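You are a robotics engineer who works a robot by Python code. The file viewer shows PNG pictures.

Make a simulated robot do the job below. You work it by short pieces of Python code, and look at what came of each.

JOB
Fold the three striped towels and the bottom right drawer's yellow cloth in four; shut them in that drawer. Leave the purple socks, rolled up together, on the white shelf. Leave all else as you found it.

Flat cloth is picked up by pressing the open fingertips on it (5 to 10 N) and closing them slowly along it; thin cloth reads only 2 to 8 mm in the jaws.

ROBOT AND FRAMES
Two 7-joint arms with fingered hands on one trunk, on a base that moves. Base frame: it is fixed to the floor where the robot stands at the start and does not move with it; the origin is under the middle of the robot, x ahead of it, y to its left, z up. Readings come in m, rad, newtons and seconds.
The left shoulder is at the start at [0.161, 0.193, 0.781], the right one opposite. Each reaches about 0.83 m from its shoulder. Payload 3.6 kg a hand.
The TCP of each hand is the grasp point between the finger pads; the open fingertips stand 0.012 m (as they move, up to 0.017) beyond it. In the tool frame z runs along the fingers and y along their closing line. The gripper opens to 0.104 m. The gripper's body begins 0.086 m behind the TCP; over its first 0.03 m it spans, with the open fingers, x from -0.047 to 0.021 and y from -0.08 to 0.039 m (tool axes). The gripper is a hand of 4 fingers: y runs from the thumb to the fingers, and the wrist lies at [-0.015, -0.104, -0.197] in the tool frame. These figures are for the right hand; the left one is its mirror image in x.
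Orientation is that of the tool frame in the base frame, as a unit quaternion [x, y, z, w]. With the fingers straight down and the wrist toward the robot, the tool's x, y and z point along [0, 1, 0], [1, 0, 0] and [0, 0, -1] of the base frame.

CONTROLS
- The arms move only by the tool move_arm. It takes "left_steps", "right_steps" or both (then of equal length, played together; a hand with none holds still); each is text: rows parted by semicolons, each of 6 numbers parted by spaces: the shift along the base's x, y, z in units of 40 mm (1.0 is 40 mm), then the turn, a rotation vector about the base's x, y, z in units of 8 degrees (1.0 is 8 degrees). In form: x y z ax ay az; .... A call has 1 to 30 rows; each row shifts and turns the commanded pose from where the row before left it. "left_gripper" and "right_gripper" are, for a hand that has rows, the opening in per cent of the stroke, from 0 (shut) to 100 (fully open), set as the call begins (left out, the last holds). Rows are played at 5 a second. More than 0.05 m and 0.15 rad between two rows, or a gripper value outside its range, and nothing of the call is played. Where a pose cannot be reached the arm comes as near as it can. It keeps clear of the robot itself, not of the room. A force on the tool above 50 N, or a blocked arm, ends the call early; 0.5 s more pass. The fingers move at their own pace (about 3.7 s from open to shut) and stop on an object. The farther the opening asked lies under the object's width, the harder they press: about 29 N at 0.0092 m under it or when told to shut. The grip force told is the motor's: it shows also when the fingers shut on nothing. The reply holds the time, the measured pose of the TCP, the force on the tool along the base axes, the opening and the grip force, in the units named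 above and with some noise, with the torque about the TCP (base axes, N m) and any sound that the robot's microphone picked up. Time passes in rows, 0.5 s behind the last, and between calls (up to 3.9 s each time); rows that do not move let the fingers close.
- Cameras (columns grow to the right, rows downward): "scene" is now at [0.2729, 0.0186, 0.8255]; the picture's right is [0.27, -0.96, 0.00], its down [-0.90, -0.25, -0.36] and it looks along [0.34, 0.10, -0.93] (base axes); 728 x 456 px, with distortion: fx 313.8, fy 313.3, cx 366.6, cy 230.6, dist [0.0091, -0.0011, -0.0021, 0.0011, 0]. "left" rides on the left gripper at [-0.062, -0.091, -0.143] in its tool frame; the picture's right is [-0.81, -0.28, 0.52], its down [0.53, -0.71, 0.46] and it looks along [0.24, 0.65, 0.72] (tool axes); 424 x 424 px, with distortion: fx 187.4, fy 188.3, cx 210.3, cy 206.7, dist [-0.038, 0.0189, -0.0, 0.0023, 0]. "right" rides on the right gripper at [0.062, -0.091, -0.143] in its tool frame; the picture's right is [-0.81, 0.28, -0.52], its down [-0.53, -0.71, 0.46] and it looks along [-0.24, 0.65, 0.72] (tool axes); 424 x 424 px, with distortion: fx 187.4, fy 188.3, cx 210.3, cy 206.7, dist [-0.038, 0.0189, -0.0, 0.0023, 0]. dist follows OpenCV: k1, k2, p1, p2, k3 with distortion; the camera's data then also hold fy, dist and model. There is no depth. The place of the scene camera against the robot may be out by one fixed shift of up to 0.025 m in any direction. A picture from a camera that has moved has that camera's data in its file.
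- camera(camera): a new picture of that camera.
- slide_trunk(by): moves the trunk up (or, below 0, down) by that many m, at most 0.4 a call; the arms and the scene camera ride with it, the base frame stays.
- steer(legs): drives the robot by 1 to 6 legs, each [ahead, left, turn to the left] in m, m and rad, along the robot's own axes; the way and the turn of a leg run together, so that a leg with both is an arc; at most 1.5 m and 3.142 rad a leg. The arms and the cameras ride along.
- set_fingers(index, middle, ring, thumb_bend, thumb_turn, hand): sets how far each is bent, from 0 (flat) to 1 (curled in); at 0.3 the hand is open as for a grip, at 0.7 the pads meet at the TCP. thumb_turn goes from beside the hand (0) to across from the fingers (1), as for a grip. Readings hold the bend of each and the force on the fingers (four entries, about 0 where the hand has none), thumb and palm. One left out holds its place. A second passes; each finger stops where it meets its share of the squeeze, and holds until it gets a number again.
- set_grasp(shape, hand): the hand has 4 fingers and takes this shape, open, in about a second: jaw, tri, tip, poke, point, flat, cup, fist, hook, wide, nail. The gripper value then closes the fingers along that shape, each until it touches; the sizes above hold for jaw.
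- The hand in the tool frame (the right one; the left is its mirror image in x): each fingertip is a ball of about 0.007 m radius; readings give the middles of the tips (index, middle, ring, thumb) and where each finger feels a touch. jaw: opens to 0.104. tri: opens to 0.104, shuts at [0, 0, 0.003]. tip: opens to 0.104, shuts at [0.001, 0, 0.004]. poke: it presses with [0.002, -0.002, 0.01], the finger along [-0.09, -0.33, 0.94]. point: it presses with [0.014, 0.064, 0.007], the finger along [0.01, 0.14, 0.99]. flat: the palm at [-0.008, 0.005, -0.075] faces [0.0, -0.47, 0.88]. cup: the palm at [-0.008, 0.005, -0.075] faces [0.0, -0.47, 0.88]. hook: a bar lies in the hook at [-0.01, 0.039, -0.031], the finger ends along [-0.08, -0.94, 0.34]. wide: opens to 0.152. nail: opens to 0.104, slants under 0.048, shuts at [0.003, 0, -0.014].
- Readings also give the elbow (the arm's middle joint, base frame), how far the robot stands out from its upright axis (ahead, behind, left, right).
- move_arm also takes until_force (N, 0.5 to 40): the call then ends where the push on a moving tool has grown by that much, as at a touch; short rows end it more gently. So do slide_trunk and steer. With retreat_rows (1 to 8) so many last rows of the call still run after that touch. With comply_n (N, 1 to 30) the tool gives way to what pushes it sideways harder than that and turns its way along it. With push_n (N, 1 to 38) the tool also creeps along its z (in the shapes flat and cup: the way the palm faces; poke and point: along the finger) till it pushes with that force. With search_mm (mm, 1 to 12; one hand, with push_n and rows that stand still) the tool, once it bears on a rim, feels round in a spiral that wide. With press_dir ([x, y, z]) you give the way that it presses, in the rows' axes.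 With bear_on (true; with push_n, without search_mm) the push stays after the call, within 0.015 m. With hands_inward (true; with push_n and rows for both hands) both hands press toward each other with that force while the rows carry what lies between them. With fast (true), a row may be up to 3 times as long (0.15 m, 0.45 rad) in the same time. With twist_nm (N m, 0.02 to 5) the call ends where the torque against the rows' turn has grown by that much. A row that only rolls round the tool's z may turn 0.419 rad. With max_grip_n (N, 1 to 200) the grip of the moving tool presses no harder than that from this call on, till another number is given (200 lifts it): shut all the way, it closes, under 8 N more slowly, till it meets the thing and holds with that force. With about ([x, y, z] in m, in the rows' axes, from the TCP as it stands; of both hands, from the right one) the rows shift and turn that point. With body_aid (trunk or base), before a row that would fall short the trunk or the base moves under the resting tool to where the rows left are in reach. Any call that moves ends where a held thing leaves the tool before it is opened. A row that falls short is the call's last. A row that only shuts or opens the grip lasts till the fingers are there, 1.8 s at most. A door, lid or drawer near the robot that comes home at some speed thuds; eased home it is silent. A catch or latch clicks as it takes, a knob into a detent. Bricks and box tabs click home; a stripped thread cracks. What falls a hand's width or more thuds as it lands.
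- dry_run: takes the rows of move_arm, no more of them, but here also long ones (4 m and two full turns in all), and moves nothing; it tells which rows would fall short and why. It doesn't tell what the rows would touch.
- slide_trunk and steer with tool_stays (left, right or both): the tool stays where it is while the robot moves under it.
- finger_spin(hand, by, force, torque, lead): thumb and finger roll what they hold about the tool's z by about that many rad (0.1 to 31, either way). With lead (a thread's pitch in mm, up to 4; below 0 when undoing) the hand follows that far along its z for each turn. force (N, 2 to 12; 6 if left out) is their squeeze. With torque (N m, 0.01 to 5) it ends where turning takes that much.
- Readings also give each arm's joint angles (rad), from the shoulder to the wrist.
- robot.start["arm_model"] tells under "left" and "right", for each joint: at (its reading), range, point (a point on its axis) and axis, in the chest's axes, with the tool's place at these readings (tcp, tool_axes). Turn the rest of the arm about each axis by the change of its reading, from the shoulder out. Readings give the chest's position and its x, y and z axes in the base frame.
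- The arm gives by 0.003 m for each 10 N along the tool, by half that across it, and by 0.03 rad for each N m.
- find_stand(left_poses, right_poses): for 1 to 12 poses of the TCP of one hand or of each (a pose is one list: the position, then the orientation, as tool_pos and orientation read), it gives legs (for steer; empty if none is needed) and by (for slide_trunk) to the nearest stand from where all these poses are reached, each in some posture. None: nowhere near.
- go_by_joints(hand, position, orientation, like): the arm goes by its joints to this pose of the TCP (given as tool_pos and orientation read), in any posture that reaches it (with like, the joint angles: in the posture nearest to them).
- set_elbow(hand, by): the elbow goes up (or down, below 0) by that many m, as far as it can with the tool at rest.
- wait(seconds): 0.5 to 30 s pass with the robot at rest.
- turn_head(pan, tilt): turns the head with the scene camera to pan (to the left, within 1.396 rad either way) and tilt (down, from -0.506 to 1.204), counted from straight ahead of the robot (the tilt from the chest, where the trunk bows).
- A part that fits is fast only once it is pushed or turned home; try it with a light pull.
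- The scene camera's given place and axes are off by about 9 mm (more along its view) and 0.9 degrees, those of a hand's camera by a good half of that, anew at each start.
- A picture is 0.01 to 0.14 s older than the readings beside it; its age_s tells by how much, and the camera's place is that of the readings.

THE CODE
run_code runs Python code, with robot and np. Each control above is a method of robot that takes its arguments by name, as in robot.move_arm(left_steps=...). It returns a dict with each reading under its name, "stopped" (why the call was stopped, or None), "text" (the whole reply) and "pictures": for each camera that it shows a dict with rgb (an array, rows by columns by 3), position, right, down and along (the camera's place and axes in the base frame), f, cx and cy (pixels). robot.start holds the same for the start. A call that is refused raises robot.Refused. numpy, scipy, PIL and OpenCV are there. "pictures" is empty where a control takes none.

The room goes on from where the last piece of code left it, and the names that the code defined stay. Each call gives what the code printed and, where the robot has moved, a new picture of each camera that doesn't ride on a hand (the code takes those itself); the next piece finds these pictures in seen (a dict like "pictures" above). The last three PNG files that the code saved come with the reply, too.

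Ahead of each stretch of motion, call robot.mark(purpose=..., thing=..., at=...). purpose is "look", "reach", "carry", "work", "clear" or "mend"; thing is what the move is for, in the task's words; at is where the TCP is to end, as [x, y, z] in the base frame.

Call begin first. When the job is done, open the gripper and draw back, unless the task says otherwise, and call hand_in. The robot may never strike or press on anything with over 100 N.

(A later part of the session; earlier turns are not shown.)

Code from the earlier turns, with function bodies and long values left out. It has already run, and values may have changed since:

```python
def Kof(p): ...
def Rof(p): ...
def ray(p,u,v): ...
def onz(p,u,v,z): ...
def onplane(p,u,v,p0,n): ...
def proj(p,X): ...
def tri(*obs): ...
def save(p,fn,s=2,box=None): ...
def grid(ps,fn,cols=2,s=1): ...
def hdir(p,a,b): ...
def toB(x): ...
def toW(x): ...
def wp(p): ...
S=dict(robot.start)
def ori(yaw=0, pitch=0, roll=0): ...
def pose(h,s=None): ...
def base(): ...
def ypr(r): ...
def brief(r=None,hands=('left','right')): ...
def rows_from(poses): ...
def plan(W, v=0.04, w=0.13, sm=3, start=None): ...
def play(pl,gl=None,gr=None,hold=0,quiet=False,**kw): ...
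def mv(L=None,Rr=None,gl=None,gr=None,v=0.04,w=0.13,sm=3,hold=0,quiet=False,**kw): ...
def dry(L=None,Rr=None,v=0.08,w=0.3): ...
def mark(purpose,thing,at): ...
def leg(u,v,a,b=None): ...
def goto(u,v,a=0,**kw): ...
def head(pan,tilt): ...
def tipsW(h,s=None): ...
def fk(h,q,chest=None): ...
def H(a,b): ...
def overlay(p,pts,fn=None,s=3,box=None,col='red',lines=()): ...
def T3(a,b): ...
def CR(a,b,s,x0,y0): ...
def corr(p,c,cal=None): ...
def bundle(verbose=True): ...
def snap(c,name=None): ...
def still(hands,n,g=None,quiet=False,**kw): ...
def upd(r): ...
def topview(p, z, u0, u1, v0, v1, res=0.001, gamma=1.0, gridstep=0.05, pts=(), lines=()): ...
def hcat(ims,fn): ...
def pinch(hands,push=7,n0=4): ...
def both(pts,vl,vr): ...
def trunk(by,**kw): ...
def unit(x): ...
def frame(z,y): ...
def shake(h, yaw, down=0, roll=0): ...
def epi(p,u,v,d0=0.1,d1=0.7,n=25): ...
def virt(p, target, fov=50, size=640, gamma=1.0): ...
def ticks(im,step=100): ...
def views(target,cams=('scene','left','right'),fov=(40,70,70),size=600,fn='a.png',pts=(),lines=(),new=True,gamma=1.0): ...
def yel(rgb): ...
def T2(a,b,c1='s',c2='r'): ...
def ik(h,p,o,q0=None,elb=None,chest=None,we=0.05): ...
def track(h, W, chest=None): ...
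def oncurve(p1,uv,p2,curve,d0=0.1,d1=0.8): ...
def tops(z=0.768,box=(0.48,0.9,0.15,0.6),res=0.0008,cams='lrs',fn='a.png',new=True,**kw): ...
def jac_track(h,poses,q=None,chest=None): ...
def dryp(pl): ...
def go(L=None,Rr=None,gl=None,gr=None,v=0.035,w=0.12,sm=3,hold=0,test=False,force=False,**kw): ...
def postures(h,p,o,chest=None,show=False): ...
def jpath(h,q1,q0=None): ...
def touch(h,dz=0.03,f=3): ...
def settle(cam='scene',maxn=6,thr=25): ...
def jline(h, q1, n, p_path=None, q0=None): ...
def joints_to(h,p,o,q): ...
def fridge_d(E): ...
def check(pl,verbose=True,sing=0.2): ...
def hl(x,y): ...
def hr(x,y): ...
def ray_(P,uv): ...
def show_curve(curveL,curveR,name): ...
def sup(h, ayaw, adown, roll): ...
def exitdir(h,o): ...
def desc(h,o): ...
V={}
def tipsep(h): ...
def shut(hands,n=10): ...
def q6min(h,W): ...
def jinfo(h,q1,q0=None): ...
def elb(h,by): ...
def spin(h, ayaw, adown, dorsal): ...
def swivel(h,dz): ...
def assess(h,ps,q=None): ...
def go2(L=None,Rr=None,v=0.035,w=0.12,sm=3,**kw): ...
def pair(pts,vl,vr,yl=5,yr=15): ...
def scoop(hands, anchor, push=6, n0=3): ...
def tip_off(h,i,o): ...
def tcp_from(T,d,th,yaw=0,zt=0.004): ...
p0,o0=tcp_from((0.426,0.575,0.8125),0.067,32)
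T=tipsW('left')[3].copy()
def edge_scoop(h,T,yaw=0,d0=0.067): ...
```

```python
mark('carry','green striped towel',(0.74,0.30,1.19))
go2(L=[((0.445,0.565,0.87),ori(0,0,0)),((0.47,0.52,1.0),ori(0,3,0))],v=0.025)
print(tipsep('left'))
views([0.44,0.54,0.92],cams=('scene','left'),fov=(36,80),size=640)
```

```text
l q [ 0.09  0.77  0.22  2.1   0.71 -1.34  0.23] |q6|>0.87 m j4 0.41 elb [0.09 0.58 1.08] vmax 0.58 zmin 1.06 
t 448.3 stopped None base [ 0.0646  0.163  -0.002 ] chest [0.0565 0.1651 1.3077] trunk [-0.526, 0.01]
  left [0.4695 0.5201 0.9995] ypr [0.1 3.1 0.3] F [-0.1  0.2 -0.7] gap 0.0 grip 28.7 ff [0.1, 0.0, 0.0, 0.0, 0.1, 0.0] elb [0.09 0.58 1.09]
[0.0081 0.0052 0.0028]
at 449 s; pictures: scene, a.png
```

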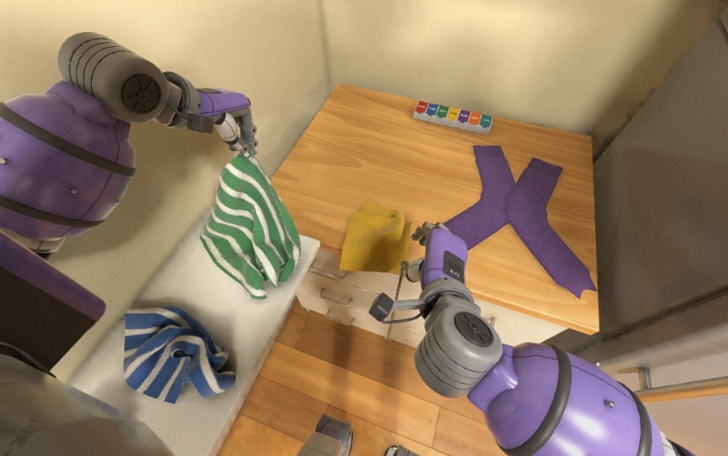

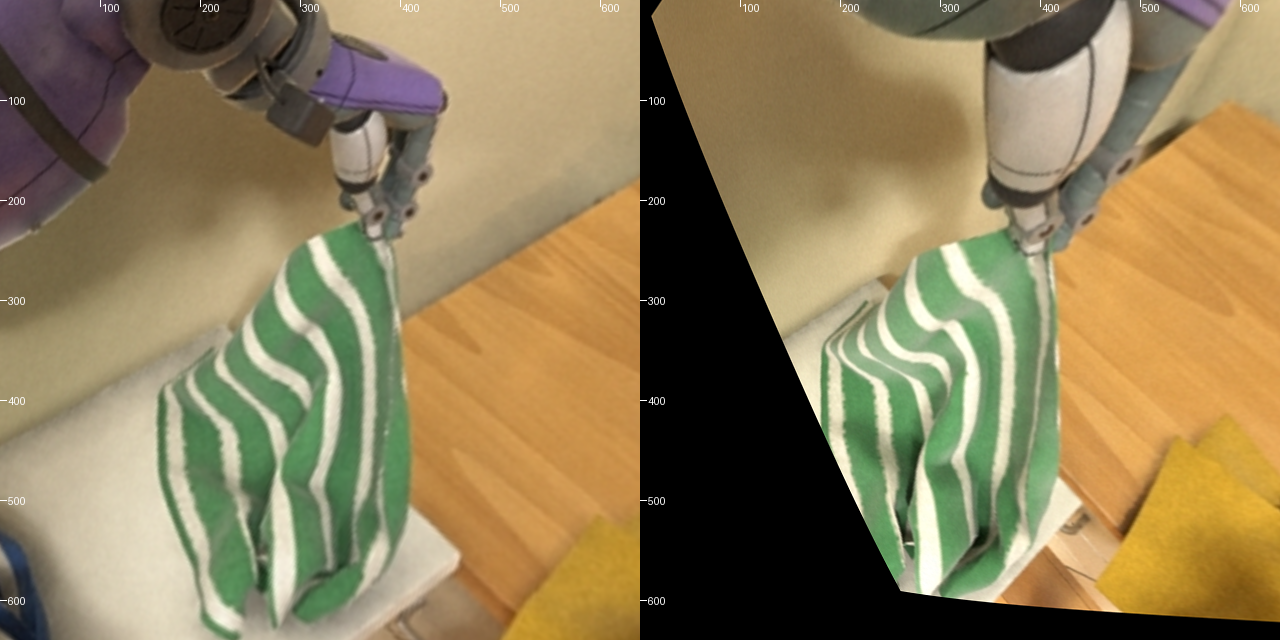

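```python
Lw=[((0.53,0.48,1.10),ori(-5,3,0)),((0.62,0.42,1.20),spin('left',-10,60,-20))]
Rw=[((0.45,0.12,0.97),sup('right',15,24,50)),((0.48,0.04,1.0),sup('right',12,22,68))]
go2(L=Lw,Rr=Rw,v=0.025)
goto(0.184,0.168,0.0)
head(0.15,0.85)
Lw=[((0.745,0.36,1.20),spin('left',-12,64,-55)),((0.75,0.29,1.20),spin('left',-15,66,-100))]
go2(L=Lw,w=0.09,v=0.02)
upd(robot.wait(seconds=3)); settle()
views([0.74,0.28,0.98],cams=('scene','left','right'),fov=(46,90,70),size=620)
```

```text
left elbow [0.1   0.543 1.053] [0.141, 0.609, 0.293, 2.105, 0.648, -1.447, 0.093] None
  l q [ 1.29  0.5  -0.34  1.46  0.72 -1.88 -0.02] |q6|>1.47 m j6 0.12 elb [0.34 0.5  1.21] vmax 0.55 zmin 1.05 
  r q [ 0.35  0.99 -0.89  2.27 -0.4  -0.87  2.5 ] |q6|>0.87 m j4 0.24 elb [ 0.13 -0.28  1.12] fr 0.23 
t 453.4 stopped None base [ 0.0646  0.163  -0.002 ] chest [0.0564 0.1652 1.3077] trunk [-0.526, 0.01]
  left [0.6205 0.4201 1.2007] ypr [-17.7  -6.9   4. ] F [ 0.1  0.2 -0.3] gap 0.0 grip 29.3 ff [0.1, 0.0, 0.0, 0.0, 0.0, 0.1] elb [0.34 0.5  1.21]
  right [0.4799 0.0398 0.9997] ypr [-31.5   5.3  59.3] F [-1.   3.1  2.6] gap 0.0372 grip 0.0 ff [0.1, 0.0, 0.1, 0.0, 0.0, 0.0] elb [ 0.12 -0.28  1.12]
t 455.3 stopped None base [ 0.1864  0.1711 -0.001 ] chest [0.1767 0.1699 1.3078] trunk [-0.526, 0.01]
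  left [0.7398 0.4261 1.201 ] ypr [-17.5  -7.4   4.3] F [-0.1  0.3 -0.7] gap 0.0 grip 28.9 ff [0.1, 0.1, 0.1, 0.0, 0.0, 0.0] elb [0.46 0.51 1.22]
  right [0.6005 0.0458 1.0004] ypr [-30.8   5.7  59.3] F [-1.3  2.9  2.9] gap 0.0372 grip 0.0 ff [0.0, 0.0, 0.1, 0.0, 0.0, 0.0] elb [ 0.25 -0.27  1.12]
  l q [ 1.48  0.32 -0.78  1.43  0.91 -1.84 -0.98] |q6|>1.84 m j6 0.13 elb [0.5  0.44 1.25] vmax 0.51 zmin 1.22 
t 460.9 stopped None base [ 0.1867  0.1712 -0.001 ] chest [0.177  0.1701 1.3082] trunk [-0.526, 0.01]
  left [0.7492 0.2905 1.2004] ypr [-98.8 -34.3  24.1] F [2.3 0.3 0.6] gap 0.0 grip 28.9 ff [0.0, 0.0, 0.0, 0.1, 0.0, 0.1] elb [0.49 0.45 1.25]
moving px 0
at 465 s; pictures: scene, a.png
```

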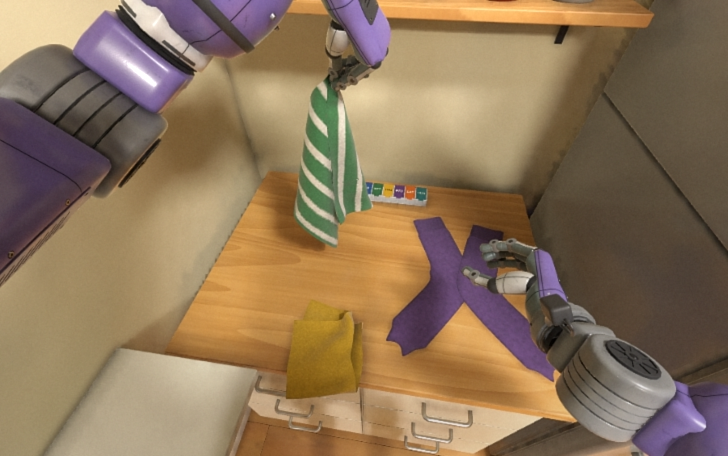

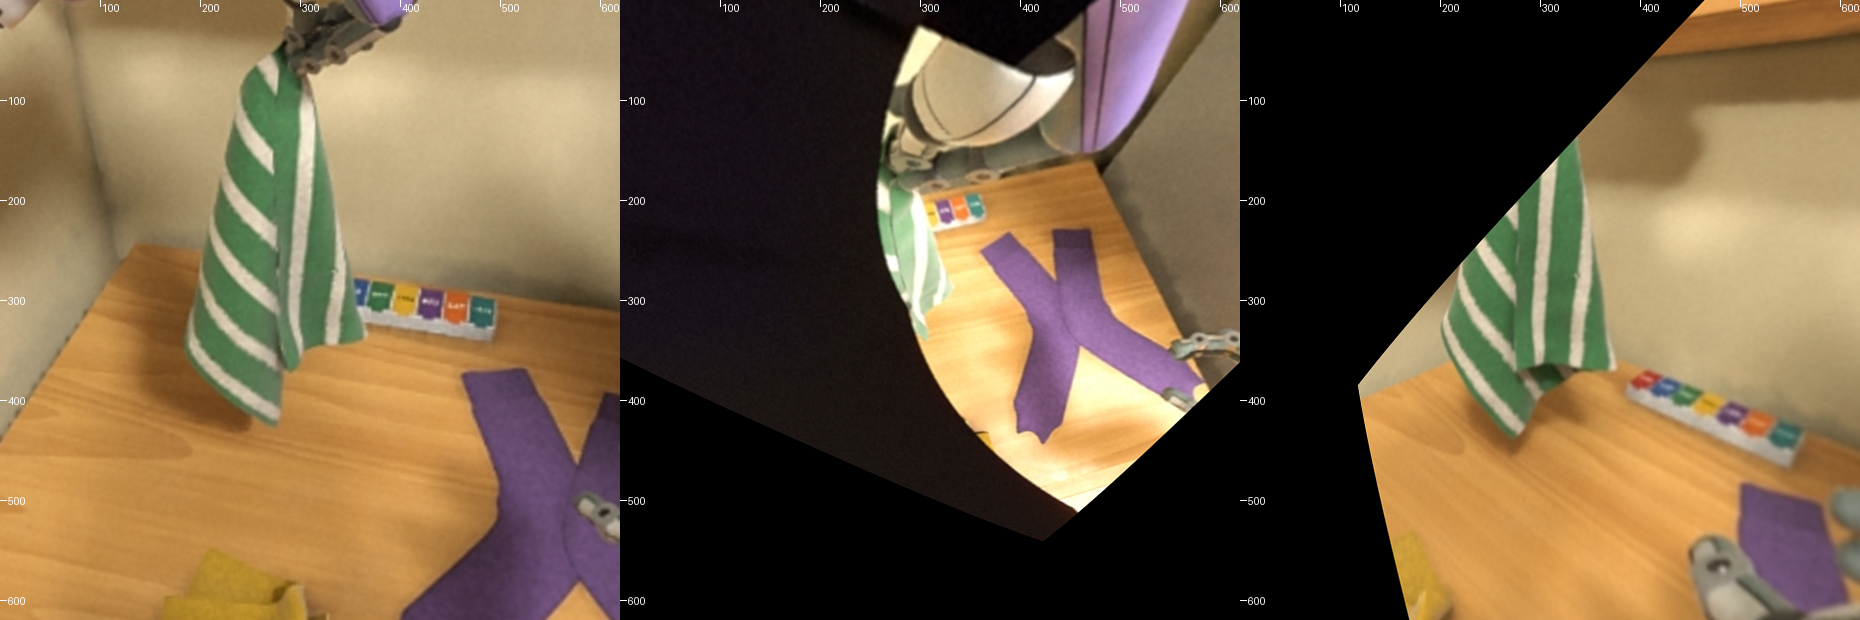

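```python
views([0.74,0.29,0.90],cams=('scene','right'),fov=(20,32),size=800,new=False,gamma=0.8)
```

```text
at 465 s; pictures: a.png
```

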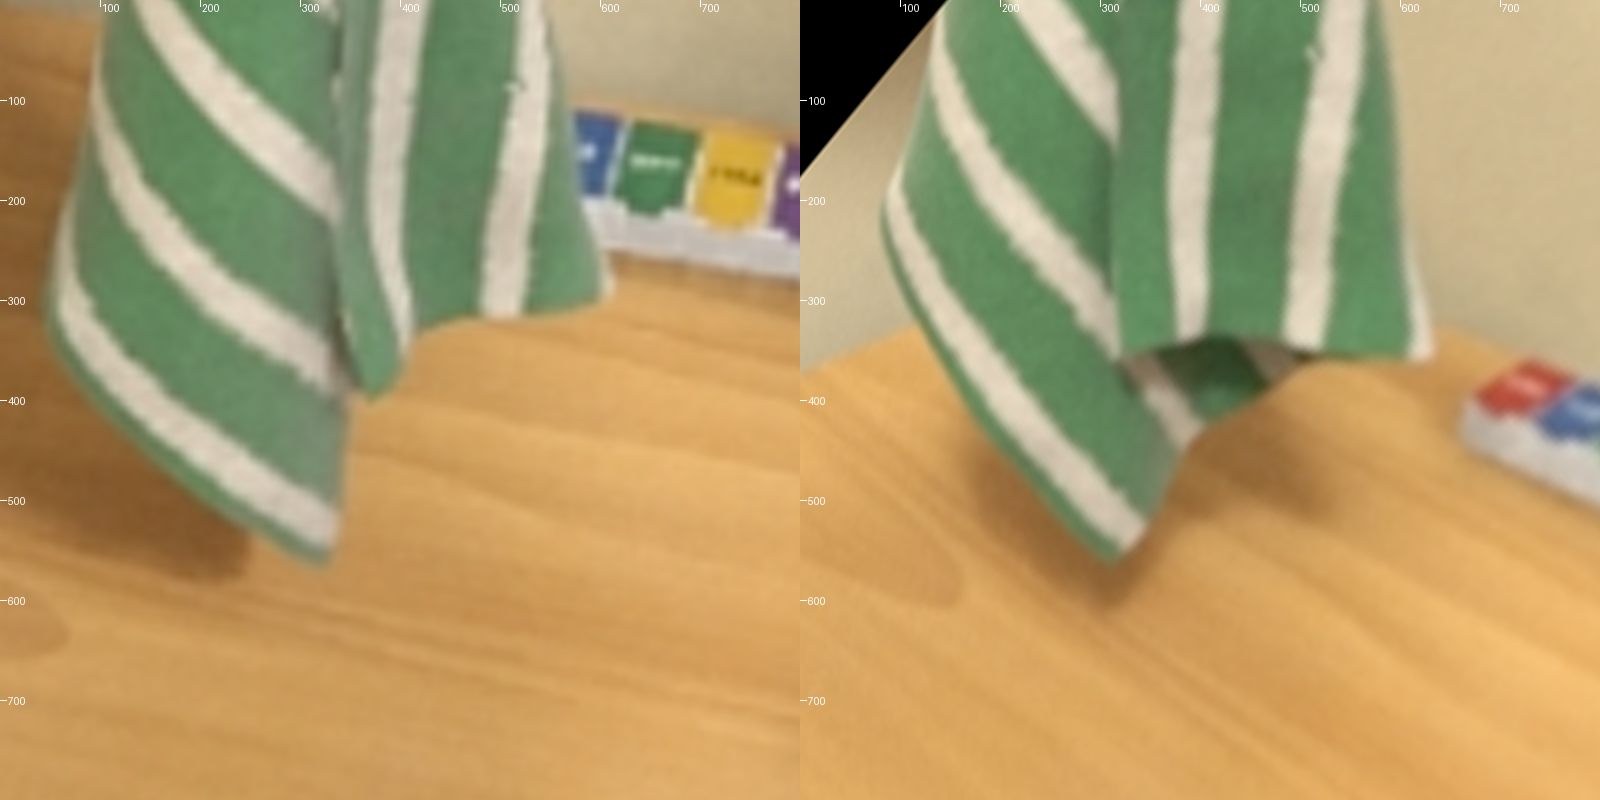

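```python
for n_,a,b in [('B',(371,405),(317,360)),('s1',(408,342),(392,342)),('s2',(500,316),(503,348)),('s3',(608,295),(625,357)),('C',(328,565),(315,567)),('mark',(515,88),(514,53))]:
    r=T2(a,b); print(n_,r,round(np.linalg.norm(r[0]-pose('left')[0]),3))
for q in [(340,290),(335,200),(337,100)]:
    print('edge',q,oncurve(V['s'],q,V['r'],[(317,360),(315,280),(314,200),(318,100),(320,0)])[:1])
for q in [(290,335),(200,260),(140,190)]:
    print('body stripe',q,oncurve(V['s'],q,V['r'],[(385,435),(310,330),(230,240),(180,165),(140,80)])[:1])
```

```text
B (array([0.7084, 0.2909, 0.9281]), [0.0018, 0.0018]) 0.275
s1 (array([0.7373, 0.288 , 0.9244]), [0.0027, 0.0027]) 0.276
s2 (array([0.7601, 0.2649, 0.9207]), [0.0011, 0.0011]) 0.281
s3 (array([0.7795, 0.2351, 0.92  ]), [0.0004, 0.0004]) 0.287
C (array([0.72  , 0.3086, 0.8371]), [0.0014, 0.0014]) 0.365
mark (array([0.7559, 0.2626, 1.0121]), [0.0005, 0.0005]) 0.19
edge (340, 290) [(array([0.7166, 0.3008, 0.9655]), np.float64(1.0))]
edge (335, 200) [(array([0.7204, 0.3026, 0.9947]), np.float64(1.1))]
edge (337, 100) [(array([0.7246, 0.3026, 1.0254]), np.float64(5.9))]
body stripe (290, 335) [(array([0.6751, 0.3021, 0.9886]), np.float64(0.8))]
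body stripe (200, 260) [(array([0.6841, 0.328 , 1.0004]), np.float64(1.2))]
body stripe (140, 190) [(array([0.7041, 0.3508, 1.0018]), np.float64(23.9))]
at 465 s; pictures: none, as the robot has not moved
```

```python
tp=(0.75,0.28,1.195)
Lw=[(tp,spin('left',-15,62,-45)),(tp,ori(-5,10,-15)),((0.75,0.27,1.19),ori(10,28,-42))]
print(np.round(Lw[-1][1].as_matrix().T,2),desc('left',Lw[-1][1]))
mark('work','green striped towel',Lw[-1][0])
go2(L=Lw,w=0.11,v=0.02)
upd(robot.wait(seconds=2)); settle()
views([0.75,0.24,0.98],cams=('scene','left','right'),fov=(46,90,70),size=620)
```

```text
[[-0.13  0.73 -0.67]
 [ 0.81  0.46  0.35]
 [ 0.56 -0.5  -0.66]] [-7. 18. 45.]
  l q [ 0.7   0.21 -0.25  2.07  0.11 -1.3   1.04] |q6|>1.30 m j6 0.19 elb [0.38 0.42 1.06] vmax 0.46 zmin 1.06 
t 471.2 stopped None base [ 0.1867  0.1712 -0.001 ] chest [0.1773 0.1699 1.3079] trunk [-0.526, 0.01]
  left [0.7494 0.2697 1.1896] ypr [  9.9  28.  -41.8] F [-0.4 -1.4 -1. ] gap 0.0 grip 29.1 ff [0.0, 0.0, 0.0, 0.0, 0.0, 0.0] elb [0.38 0.42 1.06]
moving px 14
at 474 s; pictures: scene, a.png
```

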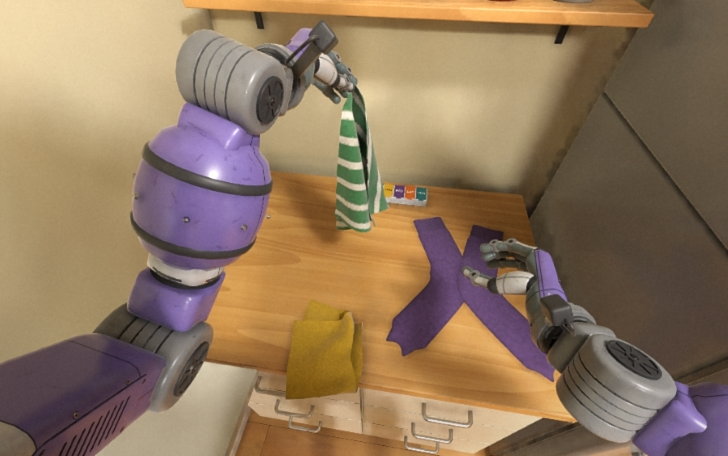

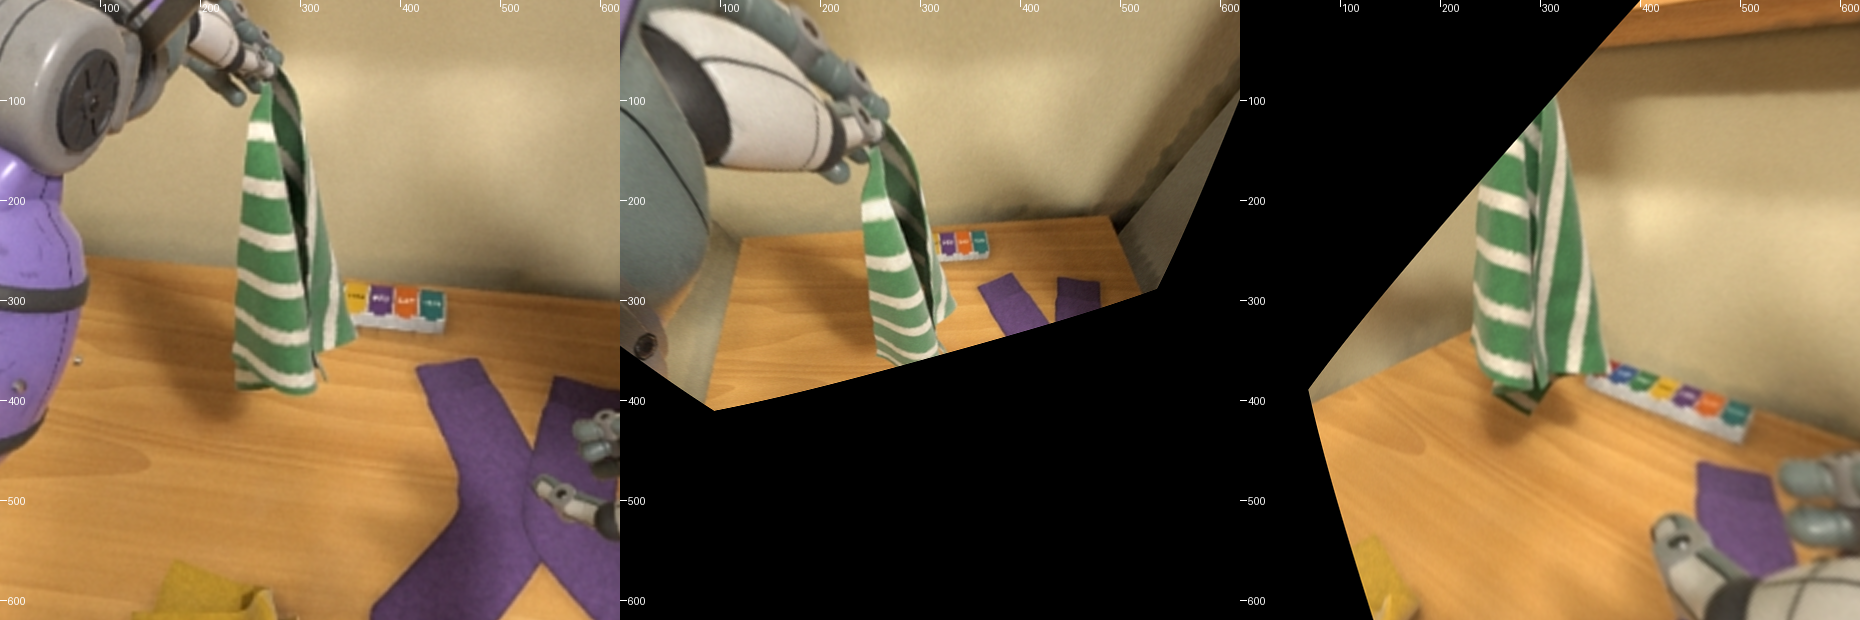

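```python
views([0.75,0.24,0.92],cams=('scene','right'),fov=(16,26),size=800,new=True,gamma=0.8)
```

```text
at 474 s; pictures: a.png
```

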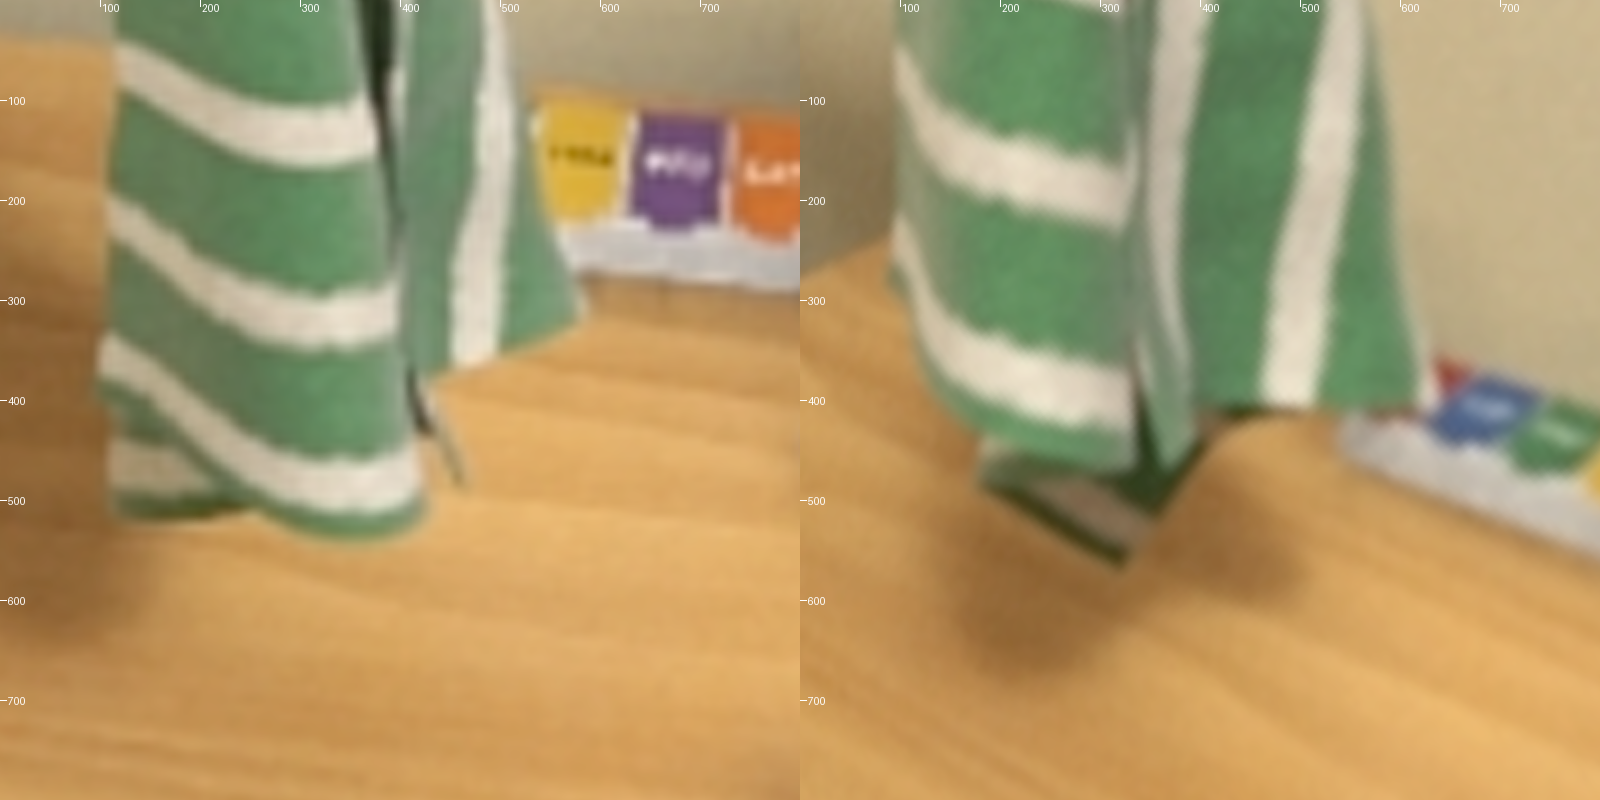

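```python
for n_,a,b in [('B',(466,490),(368,471)),('s1',(436,405),(392,430)),('s2',(475,362),(487,408)),('s3',(587,318),(628,412))]:
    r=T2(a,b); print(n_,r,round(np.linalg.norm(r[0]-pose('left')[0]),3))
hem=[(95,280),(115,350),(140,405),(180,437),(230,452),(290,470),(335,468)]
for q in [(200,470),(260,512),(300,532),(350,541),(400,533),(424,515),(428,490)]:
    print('tube',q,oncurve(V['s'],q,V['r'],hem)[:1])
for q in [(440,430),(418,380),(402,300)]:
    print('edge',q,oncurve(V['s'],q,V['r'],[(368,471),(352,410),(338,350),(333,280),(335,150)])[:1])
```

```text
B (array([0.7148, 0.2208, 0.9274]), [0.0018, 0.0018]) 0.269
s1 (array([0.741 , 0.2319, 0.9229]), [0.0043, 0.0043]) 0.27
s2 (array([0.7659, 0.2248, 0.9168]), [0.0015, 0.0015]) 0.277
s3 (array([0.7888, 0.1999, 0.9131]), [0.0012, 0.0012]) 0.288
tube (200, 470) [(array([0.7572, 0.2908, 0.8802]), np.float64(0.5))]
tube (260, 512) [(array([0.6836, 0.2603, 0.951 ]), np.float64(0.4))]
tube (300, 532) [(array([0.6995, 0.255 , 0.9276]), np.float64(0.4))]
tube (350, 541) [(array([0.6932, 0.2428, 0.9336]), np.float64(0.5))]
tube (400, 533) [(array([0.702 , 0.2331, 0.9279]), np.float64(0.6))]
tube (424, 515) [(array([0.7096, 0.2288, 0.9261]), np.float64(0.4))]
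tube (428, 490) [(array([0.7171, 0.2289, 0.9261]), np.float64(21.3))]
edge (440, 430) [(array([0.7102, 0.2256, 0.9534]), np.float64(0.7))]
edge (418, 380) [(array([0.7158, 0.2312, 0.9623]), np.float64(0.3))]
edge (402, 300) [(array([0.7216, 0.2355, 0.98  ]), np.float64(0.6))]
at 474 s; pictures: none, as the robot has not moved
```

```python
def thumb_tcp(T,o,gap,zt=0.004):
    M=o.as_matrix(); return np.array(T)+M[:,1]*(gap+0.014)/2-M[:,2]*zt
o=shake('right',40,25,5); dirn=np.array([0.951,0.309,0]); Tf=np.array((0.731,0.240,0.947))
G=thumb_tcp(Tf,o,0.028); print(np.round(G,3))
mark('reach','green striped towel',G)
go2(Rr=[(G-0.11*dirn+[0,-0.01,0.01],o),(G-0.055*dirn,o)],gr=27,v=[0.035,0.015])
print(np.round(tipsW('right'),3))
views([0.715,0.222,0.94],cams=('scene','right'),fov=(14,40),size=800,gamma=0.8,pts=[Tf-0.024*dirn,Tf])
```

```text
[0.742 0.222 0.95 ]
  r q [ 0.49  0.24 -1.    1.67 -0.77 -1.03  2.53] |q6|>0.90 m j4 0.26 elb [ 0.31 -0.07  1.02] fr 0.13 
t 477.0 stopped None base [ 0.1866  0.1712 -0.001 ] chest [0.1776 0.1699 1.3077] trunk [-0.526, 0.01]
  right [0.6886 0.2047 0.95  ] ypr [-38.5  10.6  64.5] F [-1.   2.5  2.7] gap 0.0294 grip 0.0 ff [0.0, 0.1, 0.1, 0.0, 0.0, 0.1] elb [ 0.31 -0.07  1.02]
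[[0.707 0.193 0.955]
 [0.703 0.188 0.939]
 [0.696 0.178 0.926]
 [0.676 0.223 0.947]]
at 477 s; pictures: scene, a.png
```

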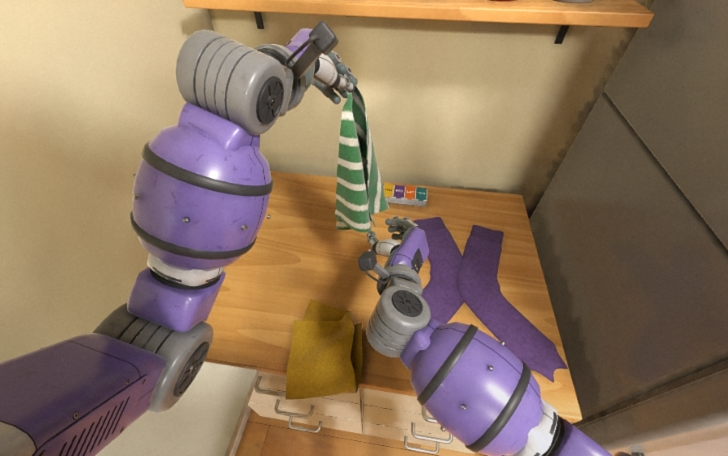

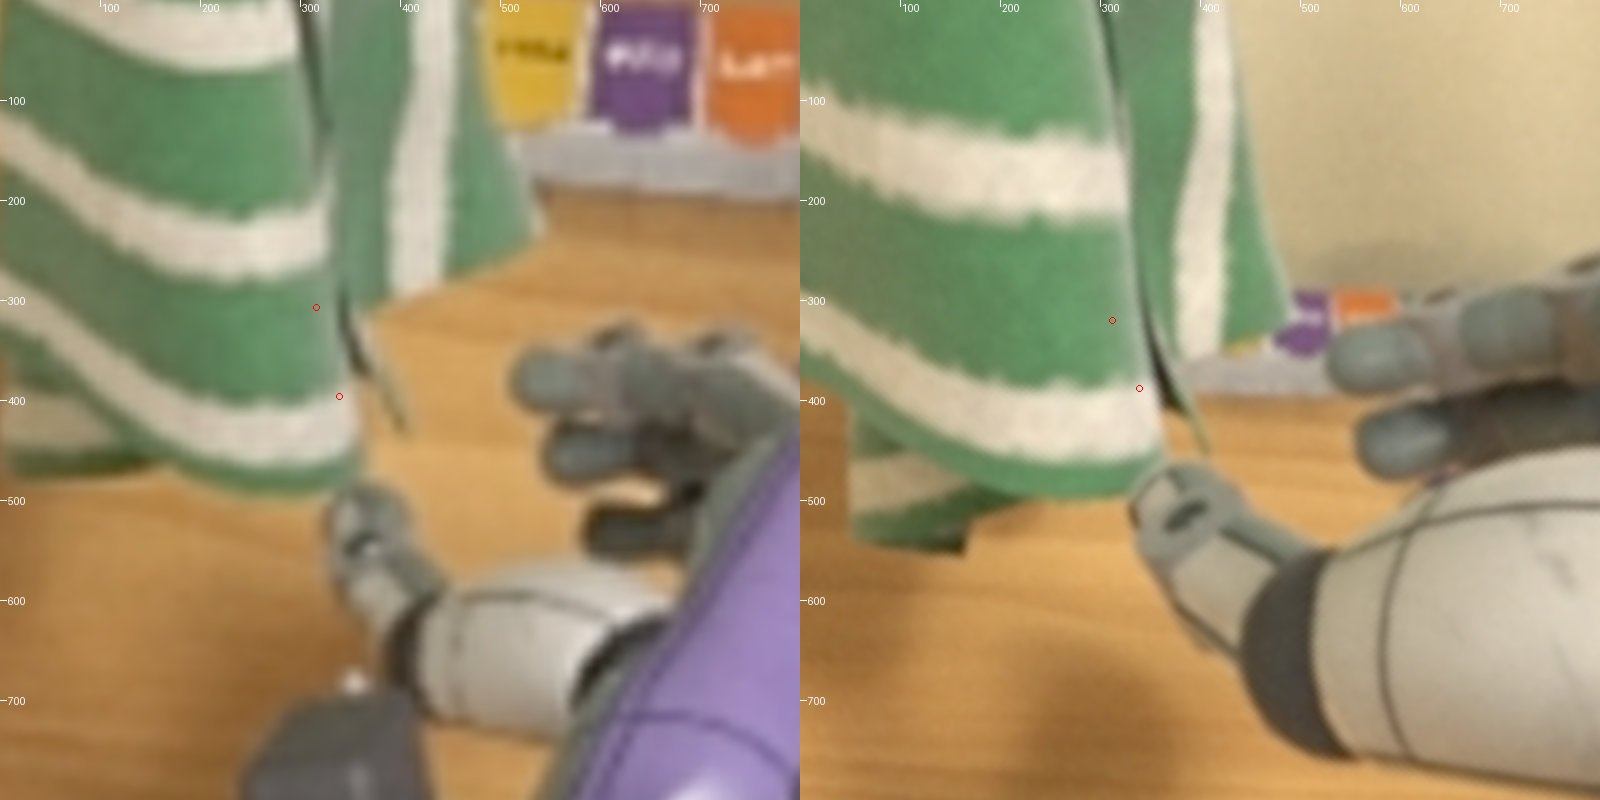

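```python
G2=G+[0.001,0.0015,-0.003]
go2(Rr=[(G2,o)],v=0.006,sm=2,hold=2)
views([0.73,0.225,0.94],cams=('scene','right'),fov=(14,44),size=800,gamma=0.8)
```

```text
r q [ 0.62  0.14 -0.98  1.43 -0.74 -0.94  2.56] |q6|>0.94 m j7 0.44 elb [ 0.35 -0.04  1.03] fr 0.20 
t 479.8 stopped None base [ 0.1867  0.1712 -0.001 ] chest [0.178  0.17   1.3073] trunk [-0.526, 0.01]
  right [0.744  0.2236 0.9481] ypr [-38.5  10.4  64.4] F [-1.4  2.8  2.9] gap 0.0294 grip 0.0 ff [0.0, 0.0, 0.0, 0.0, 0.0, 0.1] elb [ 0.35 -0.04  1.03]
at 480 s; pictures: scene, a.png
```

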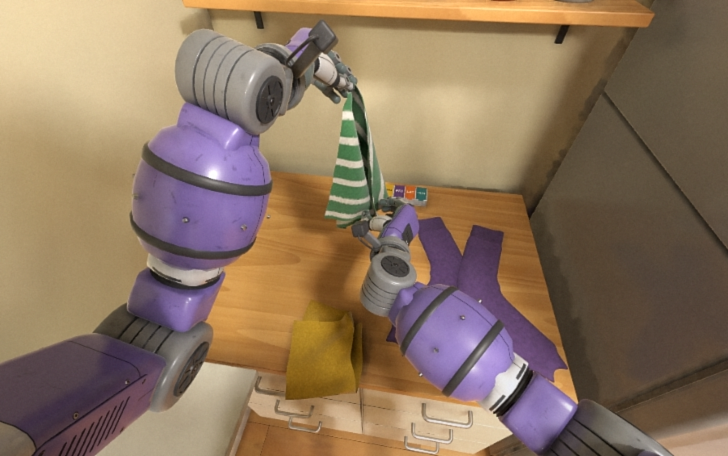

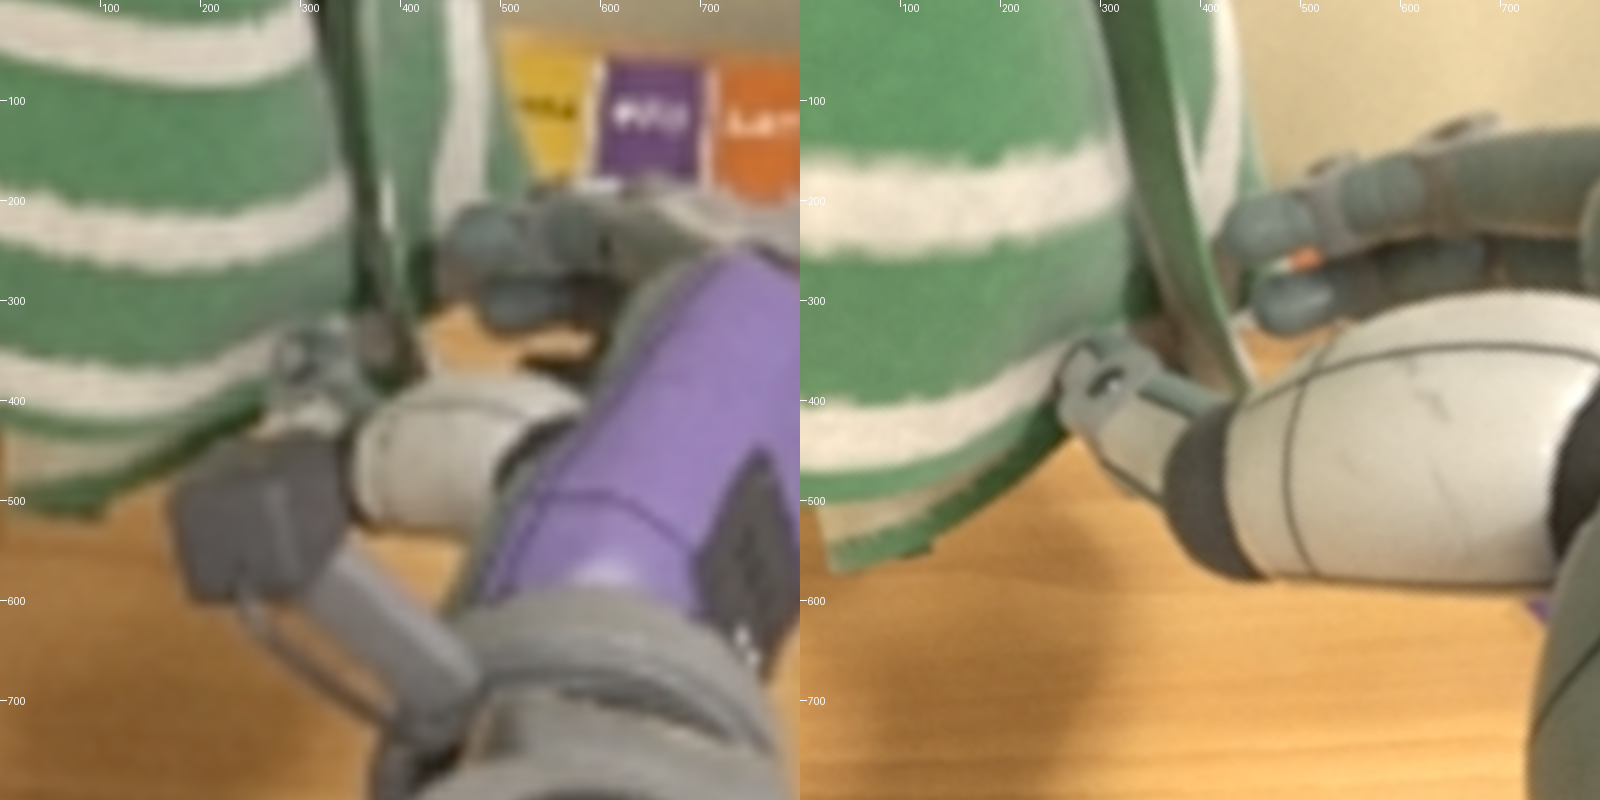

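```python
for q in [(378,230),(402,305),(426,370)]:
    r=oncurve(V['s'],q,V['r'],[(352,60),(385,190),(418,300),(452,392),(470,430)])[:1]; 
    if r: print(q,np.round(r[0][0],3),np.round(pose('right')[1].inv().apply(r[0][0]-pose('right')[0]),3),r[0][1])
shut(['right'],7)
views([0.73,0.225,0.94],cams=('scene','right'),fov=(14,44),size=600,gamma=0.8)
```

```text
(378, 230) [0.724 0.228 0.99 ] [ 0.034 -0.013 -0.029] 0.3
(402, 305) [0.724 0.224 0.972] [ 0.016 -0.012 -0.024] 0.6
(426, 370) [0.723 0.219 0.956] [ 0.    -0.01  -0.021] 1.2
t 483.6 stopped None base [ 0.1867  0.1712 -0.001 ] chest [0.178  0.17   1.3073] trunk [-0.526, 0.01]
  right [0.744  0.2236 0.948 ] ypr [-38.5  10.4  64.4] F [-1.6  2.6  2.8] gap 0.0 grip 29.1 ff [0.0, 0.0, 0.0, 0.1, 0.0, 0.0] elb [ 0.35 -0.04  1.03]
  tipsep right [0.0134 0.0095 0.0091]
at 484 s; pictures: scene, a.png
```

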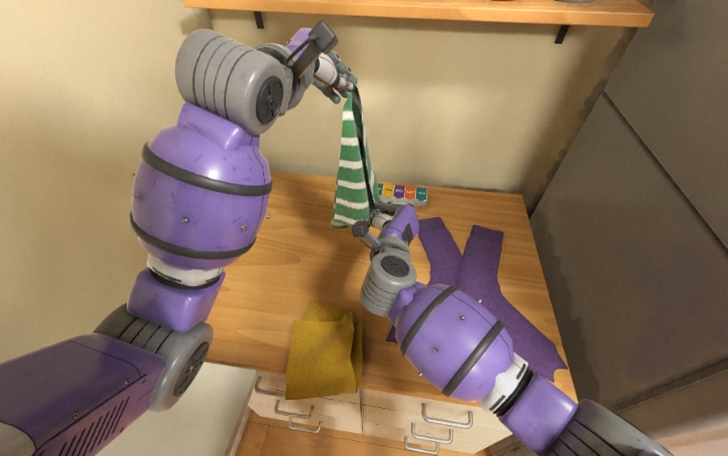

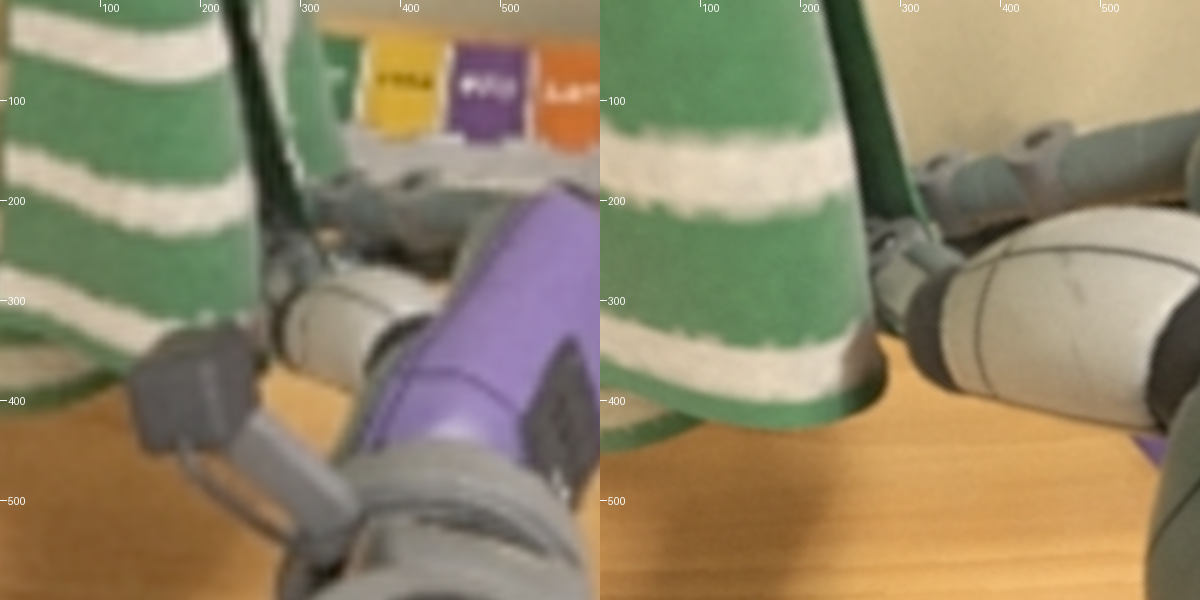

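```python
Lw=[((0.72,0.38,1.15),ori(8,28,-20)),((0.66,0.485,1.09),ori(5,25,0))]
Rw=[((0.71,0.21,1.02),ori(-10,22,32)),((0.66,0.232,1.09),ori(15,25,0))]
pl=plan({'left':Lw,'right':Rw},0.025,0.1,3); print(np.round([np.linalg.norm(a[0]-b[0]) for a,b in zip(pl['left'],pl['right'])],3))
mark('work','green striped towel',Lw[-1][0])
go2(L=Lw,Rr=Rw,v=0.025,w=0.1,hold=3)
print(tipsep('left'),tipsep('right')); settle(maxn=3)
views([0.66,0.35,0.94],cams=('scene','left','right'),fov=(50,100,100),size=620)
```

```text
[0.246 0.242 0.234 0.225 0.217 0.213 0.211 0.211 0.212 0.214 0.215 0.219 0.225 0.233 0.242 0.249 0.253]
left elbow [0.377 0.391 1.049] [0.684, 0.108, -0.176, 2.072, 0.086, -1.316, 0.922] None
  l q [ 0.26  0.69  0.09  2.22  0.4  -1.22  0.43] |q6|>1.22 m j4 0.29 elb [0.25 0.56 1.07] vmax 0.56 zmin 1.05 
  r q [ 1.18  0.36 -1.27  2.05  0.11 -1.47  1.17] |q6|>0.95 m j4 0.46 elb [ 0.46 -0.11  1.15] fr 0.12 
t 489.5 stopped None base [ 0.1867  0.1712 -0.001 ] chest [0.1776 0.17   1.3077] trunk [-0.526, 0.01]
  left [0.66   0.4834 1.0908] ypr [ 4.7 25.2  0.2] F [ 0.1 -5.   0.1] gap 0.0 grip 29.0 ff [0.0, 0.1, 0.1, 0.2, 0.1, 0.1] elb [0.25 0.58 1.08]
  right [0.6589 0.2335 1.0899] ypr [15.3 24.8  0.2] F [0.1 4.3 1.1] gap 0.0 grip 29.0 ff [0.0, 0.0, 0.1, 0.0, 0.0, 0.0] elb [ 0.46 -0.11  1.15]
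[ 0.0044 -0.0016 -0.0027] [0.0125 0.0086 0.0082]
moving px 1616
moving px 0
at 491 s; pictures: scene, a.png
```

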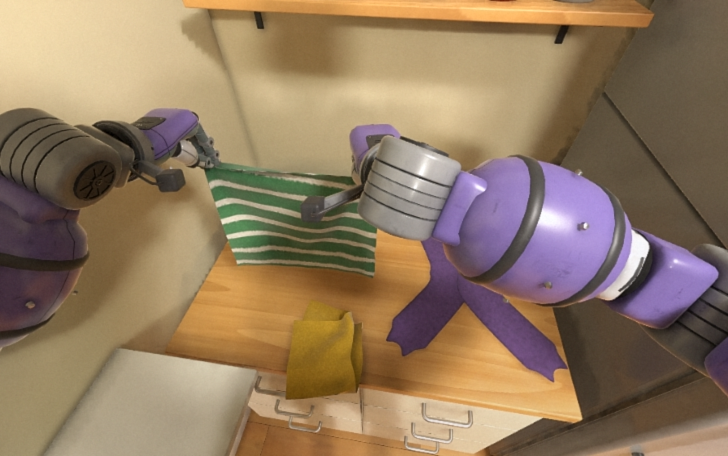

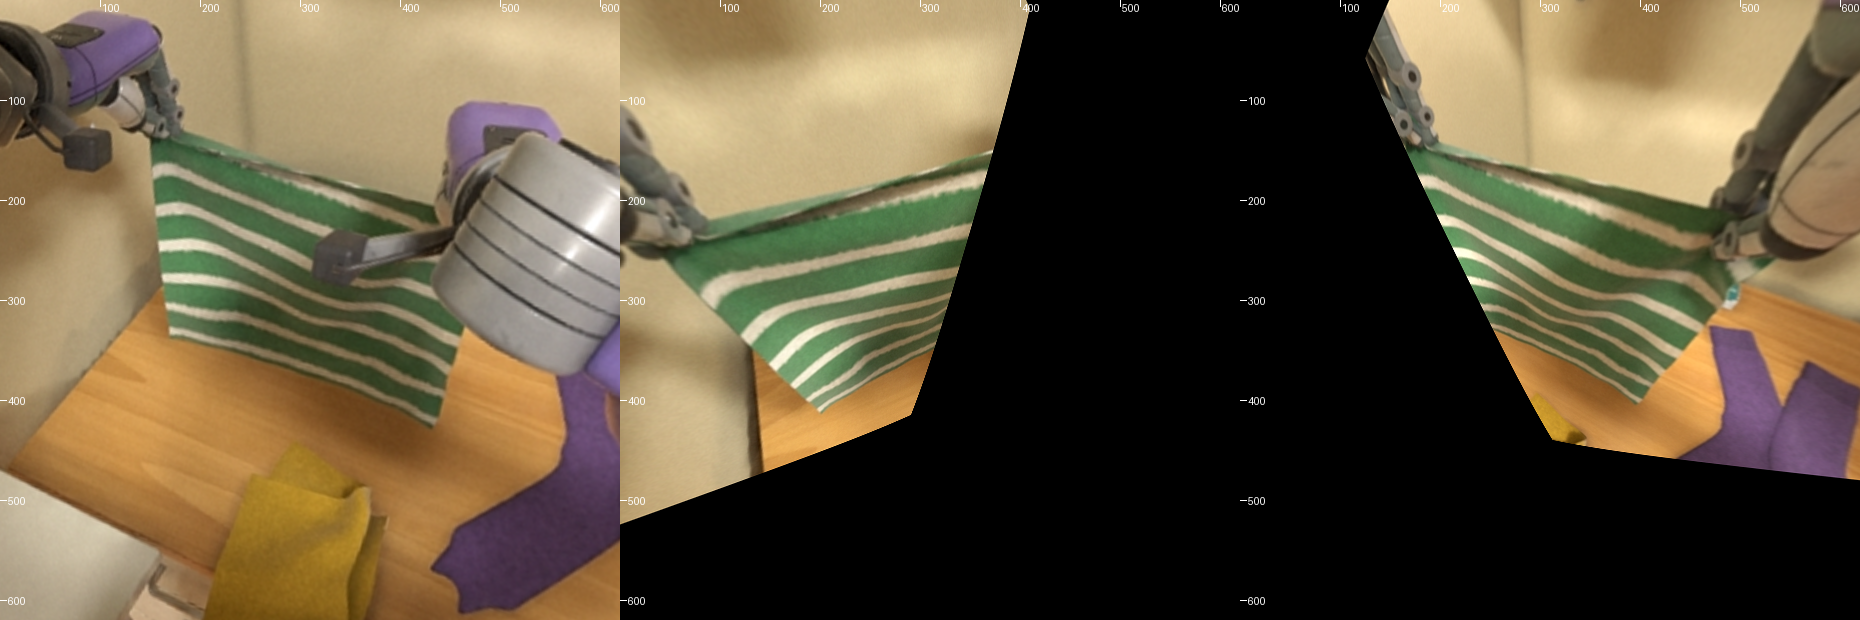

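```python
print('BL',tri((V['s'],170,338),(V['l'],199,412))); print('BR',tri((V['s'],434,428),(V['r'],398,404)))
elb('right',-0.06)
vl,vr=0.480,0.236
Lw,Rw=pair([(0.635,1.06,25),(0.64,1.015,25),(0.68,0.965,22),(0.79,0.875,16)],vl,vr)
go2(L=Lw,Rr=Rw,v=0.015,test=True)
```

```text
BL (array([0.6366, 0.5067, 0.8413]), [0.0012, 0.0012])
BR (array([0.6512, 0.2136, 0.8417]), [0.001, 0.001])
right elbow [ 0.425 -0.08   1.098] [0.949, 0.262, -1.033, 2.049, 0.016, -1.48, 0.913] None
  l q [ 0.61  0.45 -0.29  1.21  0.3  -0.67  0.28] |q6|>0.67 m j4 0.25 elb [0.35 0.49 1.06] vmax 0.58 zmin 1.05 
  r q [ 0.99  0.04 -1.14  0.95  0.05 -0.69  0.94] |q6|>0.69 m j4 0.44 elb [ 0.44 -0.01  1.1 ] fr 0.15 
test True True
at 493 s; pictures: scene
```

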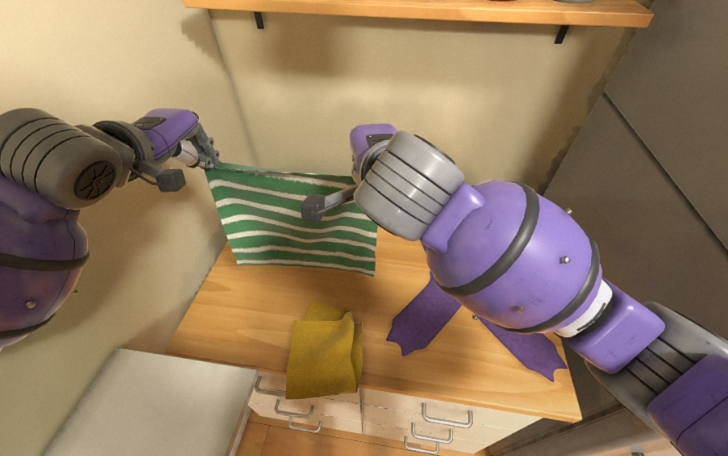

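```python
Lw,Rw=pair([(0.652,1.07,25),(0.648,1.018,25),(0.69,0.965,22),(0.805,0.88,16)],vl,vr)
mark('work','green striped towel',Lw[-1][0])
go2(L=Lw,Rr=Rw,v=[0.008,0.015,0.015,0.015],hold=2)
tops(0.763,box=(0.56,0.90,0.16,0.60),res=0.0007,cams='sl')
```

```text
l q [ 0.67  0.44 -0.3   1.14  0.32 -0.65  0.26] |q6|>0.65 m j4 0.28 elb [0.36 0.49 1.07] vmax 0.58 zmin 1.05 
  r q [ 1.03  0.   -1.13  0.86  0.09 -0.65  0.9 ] |q6|>0.65 m j2 0.40 elb [0.44 0.   1.11] fr 0.15 
t 497.8 stopped None base [ 0.1866  0.1712 -0.001 ] chest [0.1771 0.1699 1.308 ] trunk [-0.526, 0.01]
  left [0.805  0.4806 0.8801] ypr [ 5.4 15.7 -0.3] F [-0.1 -1.3 -0.1] gap 0.0 grip 29.1 ff [0.0, 0.0, 0.0, 0.0, 0.0, 0.0] elb [0.36 0.49 1.07]
  right [0.8049 0.2348 0.88  ] ypr [14.8 16.1  0.1] F [-0.1  0.8  0.9] gap 0.0 grip 28.8 ff [0.0, 0.0, 0.0, 0.1, 0.0, 0.0] elb [0.44 0.   1.11]
at 498 s; pictures: scene, a.png
```

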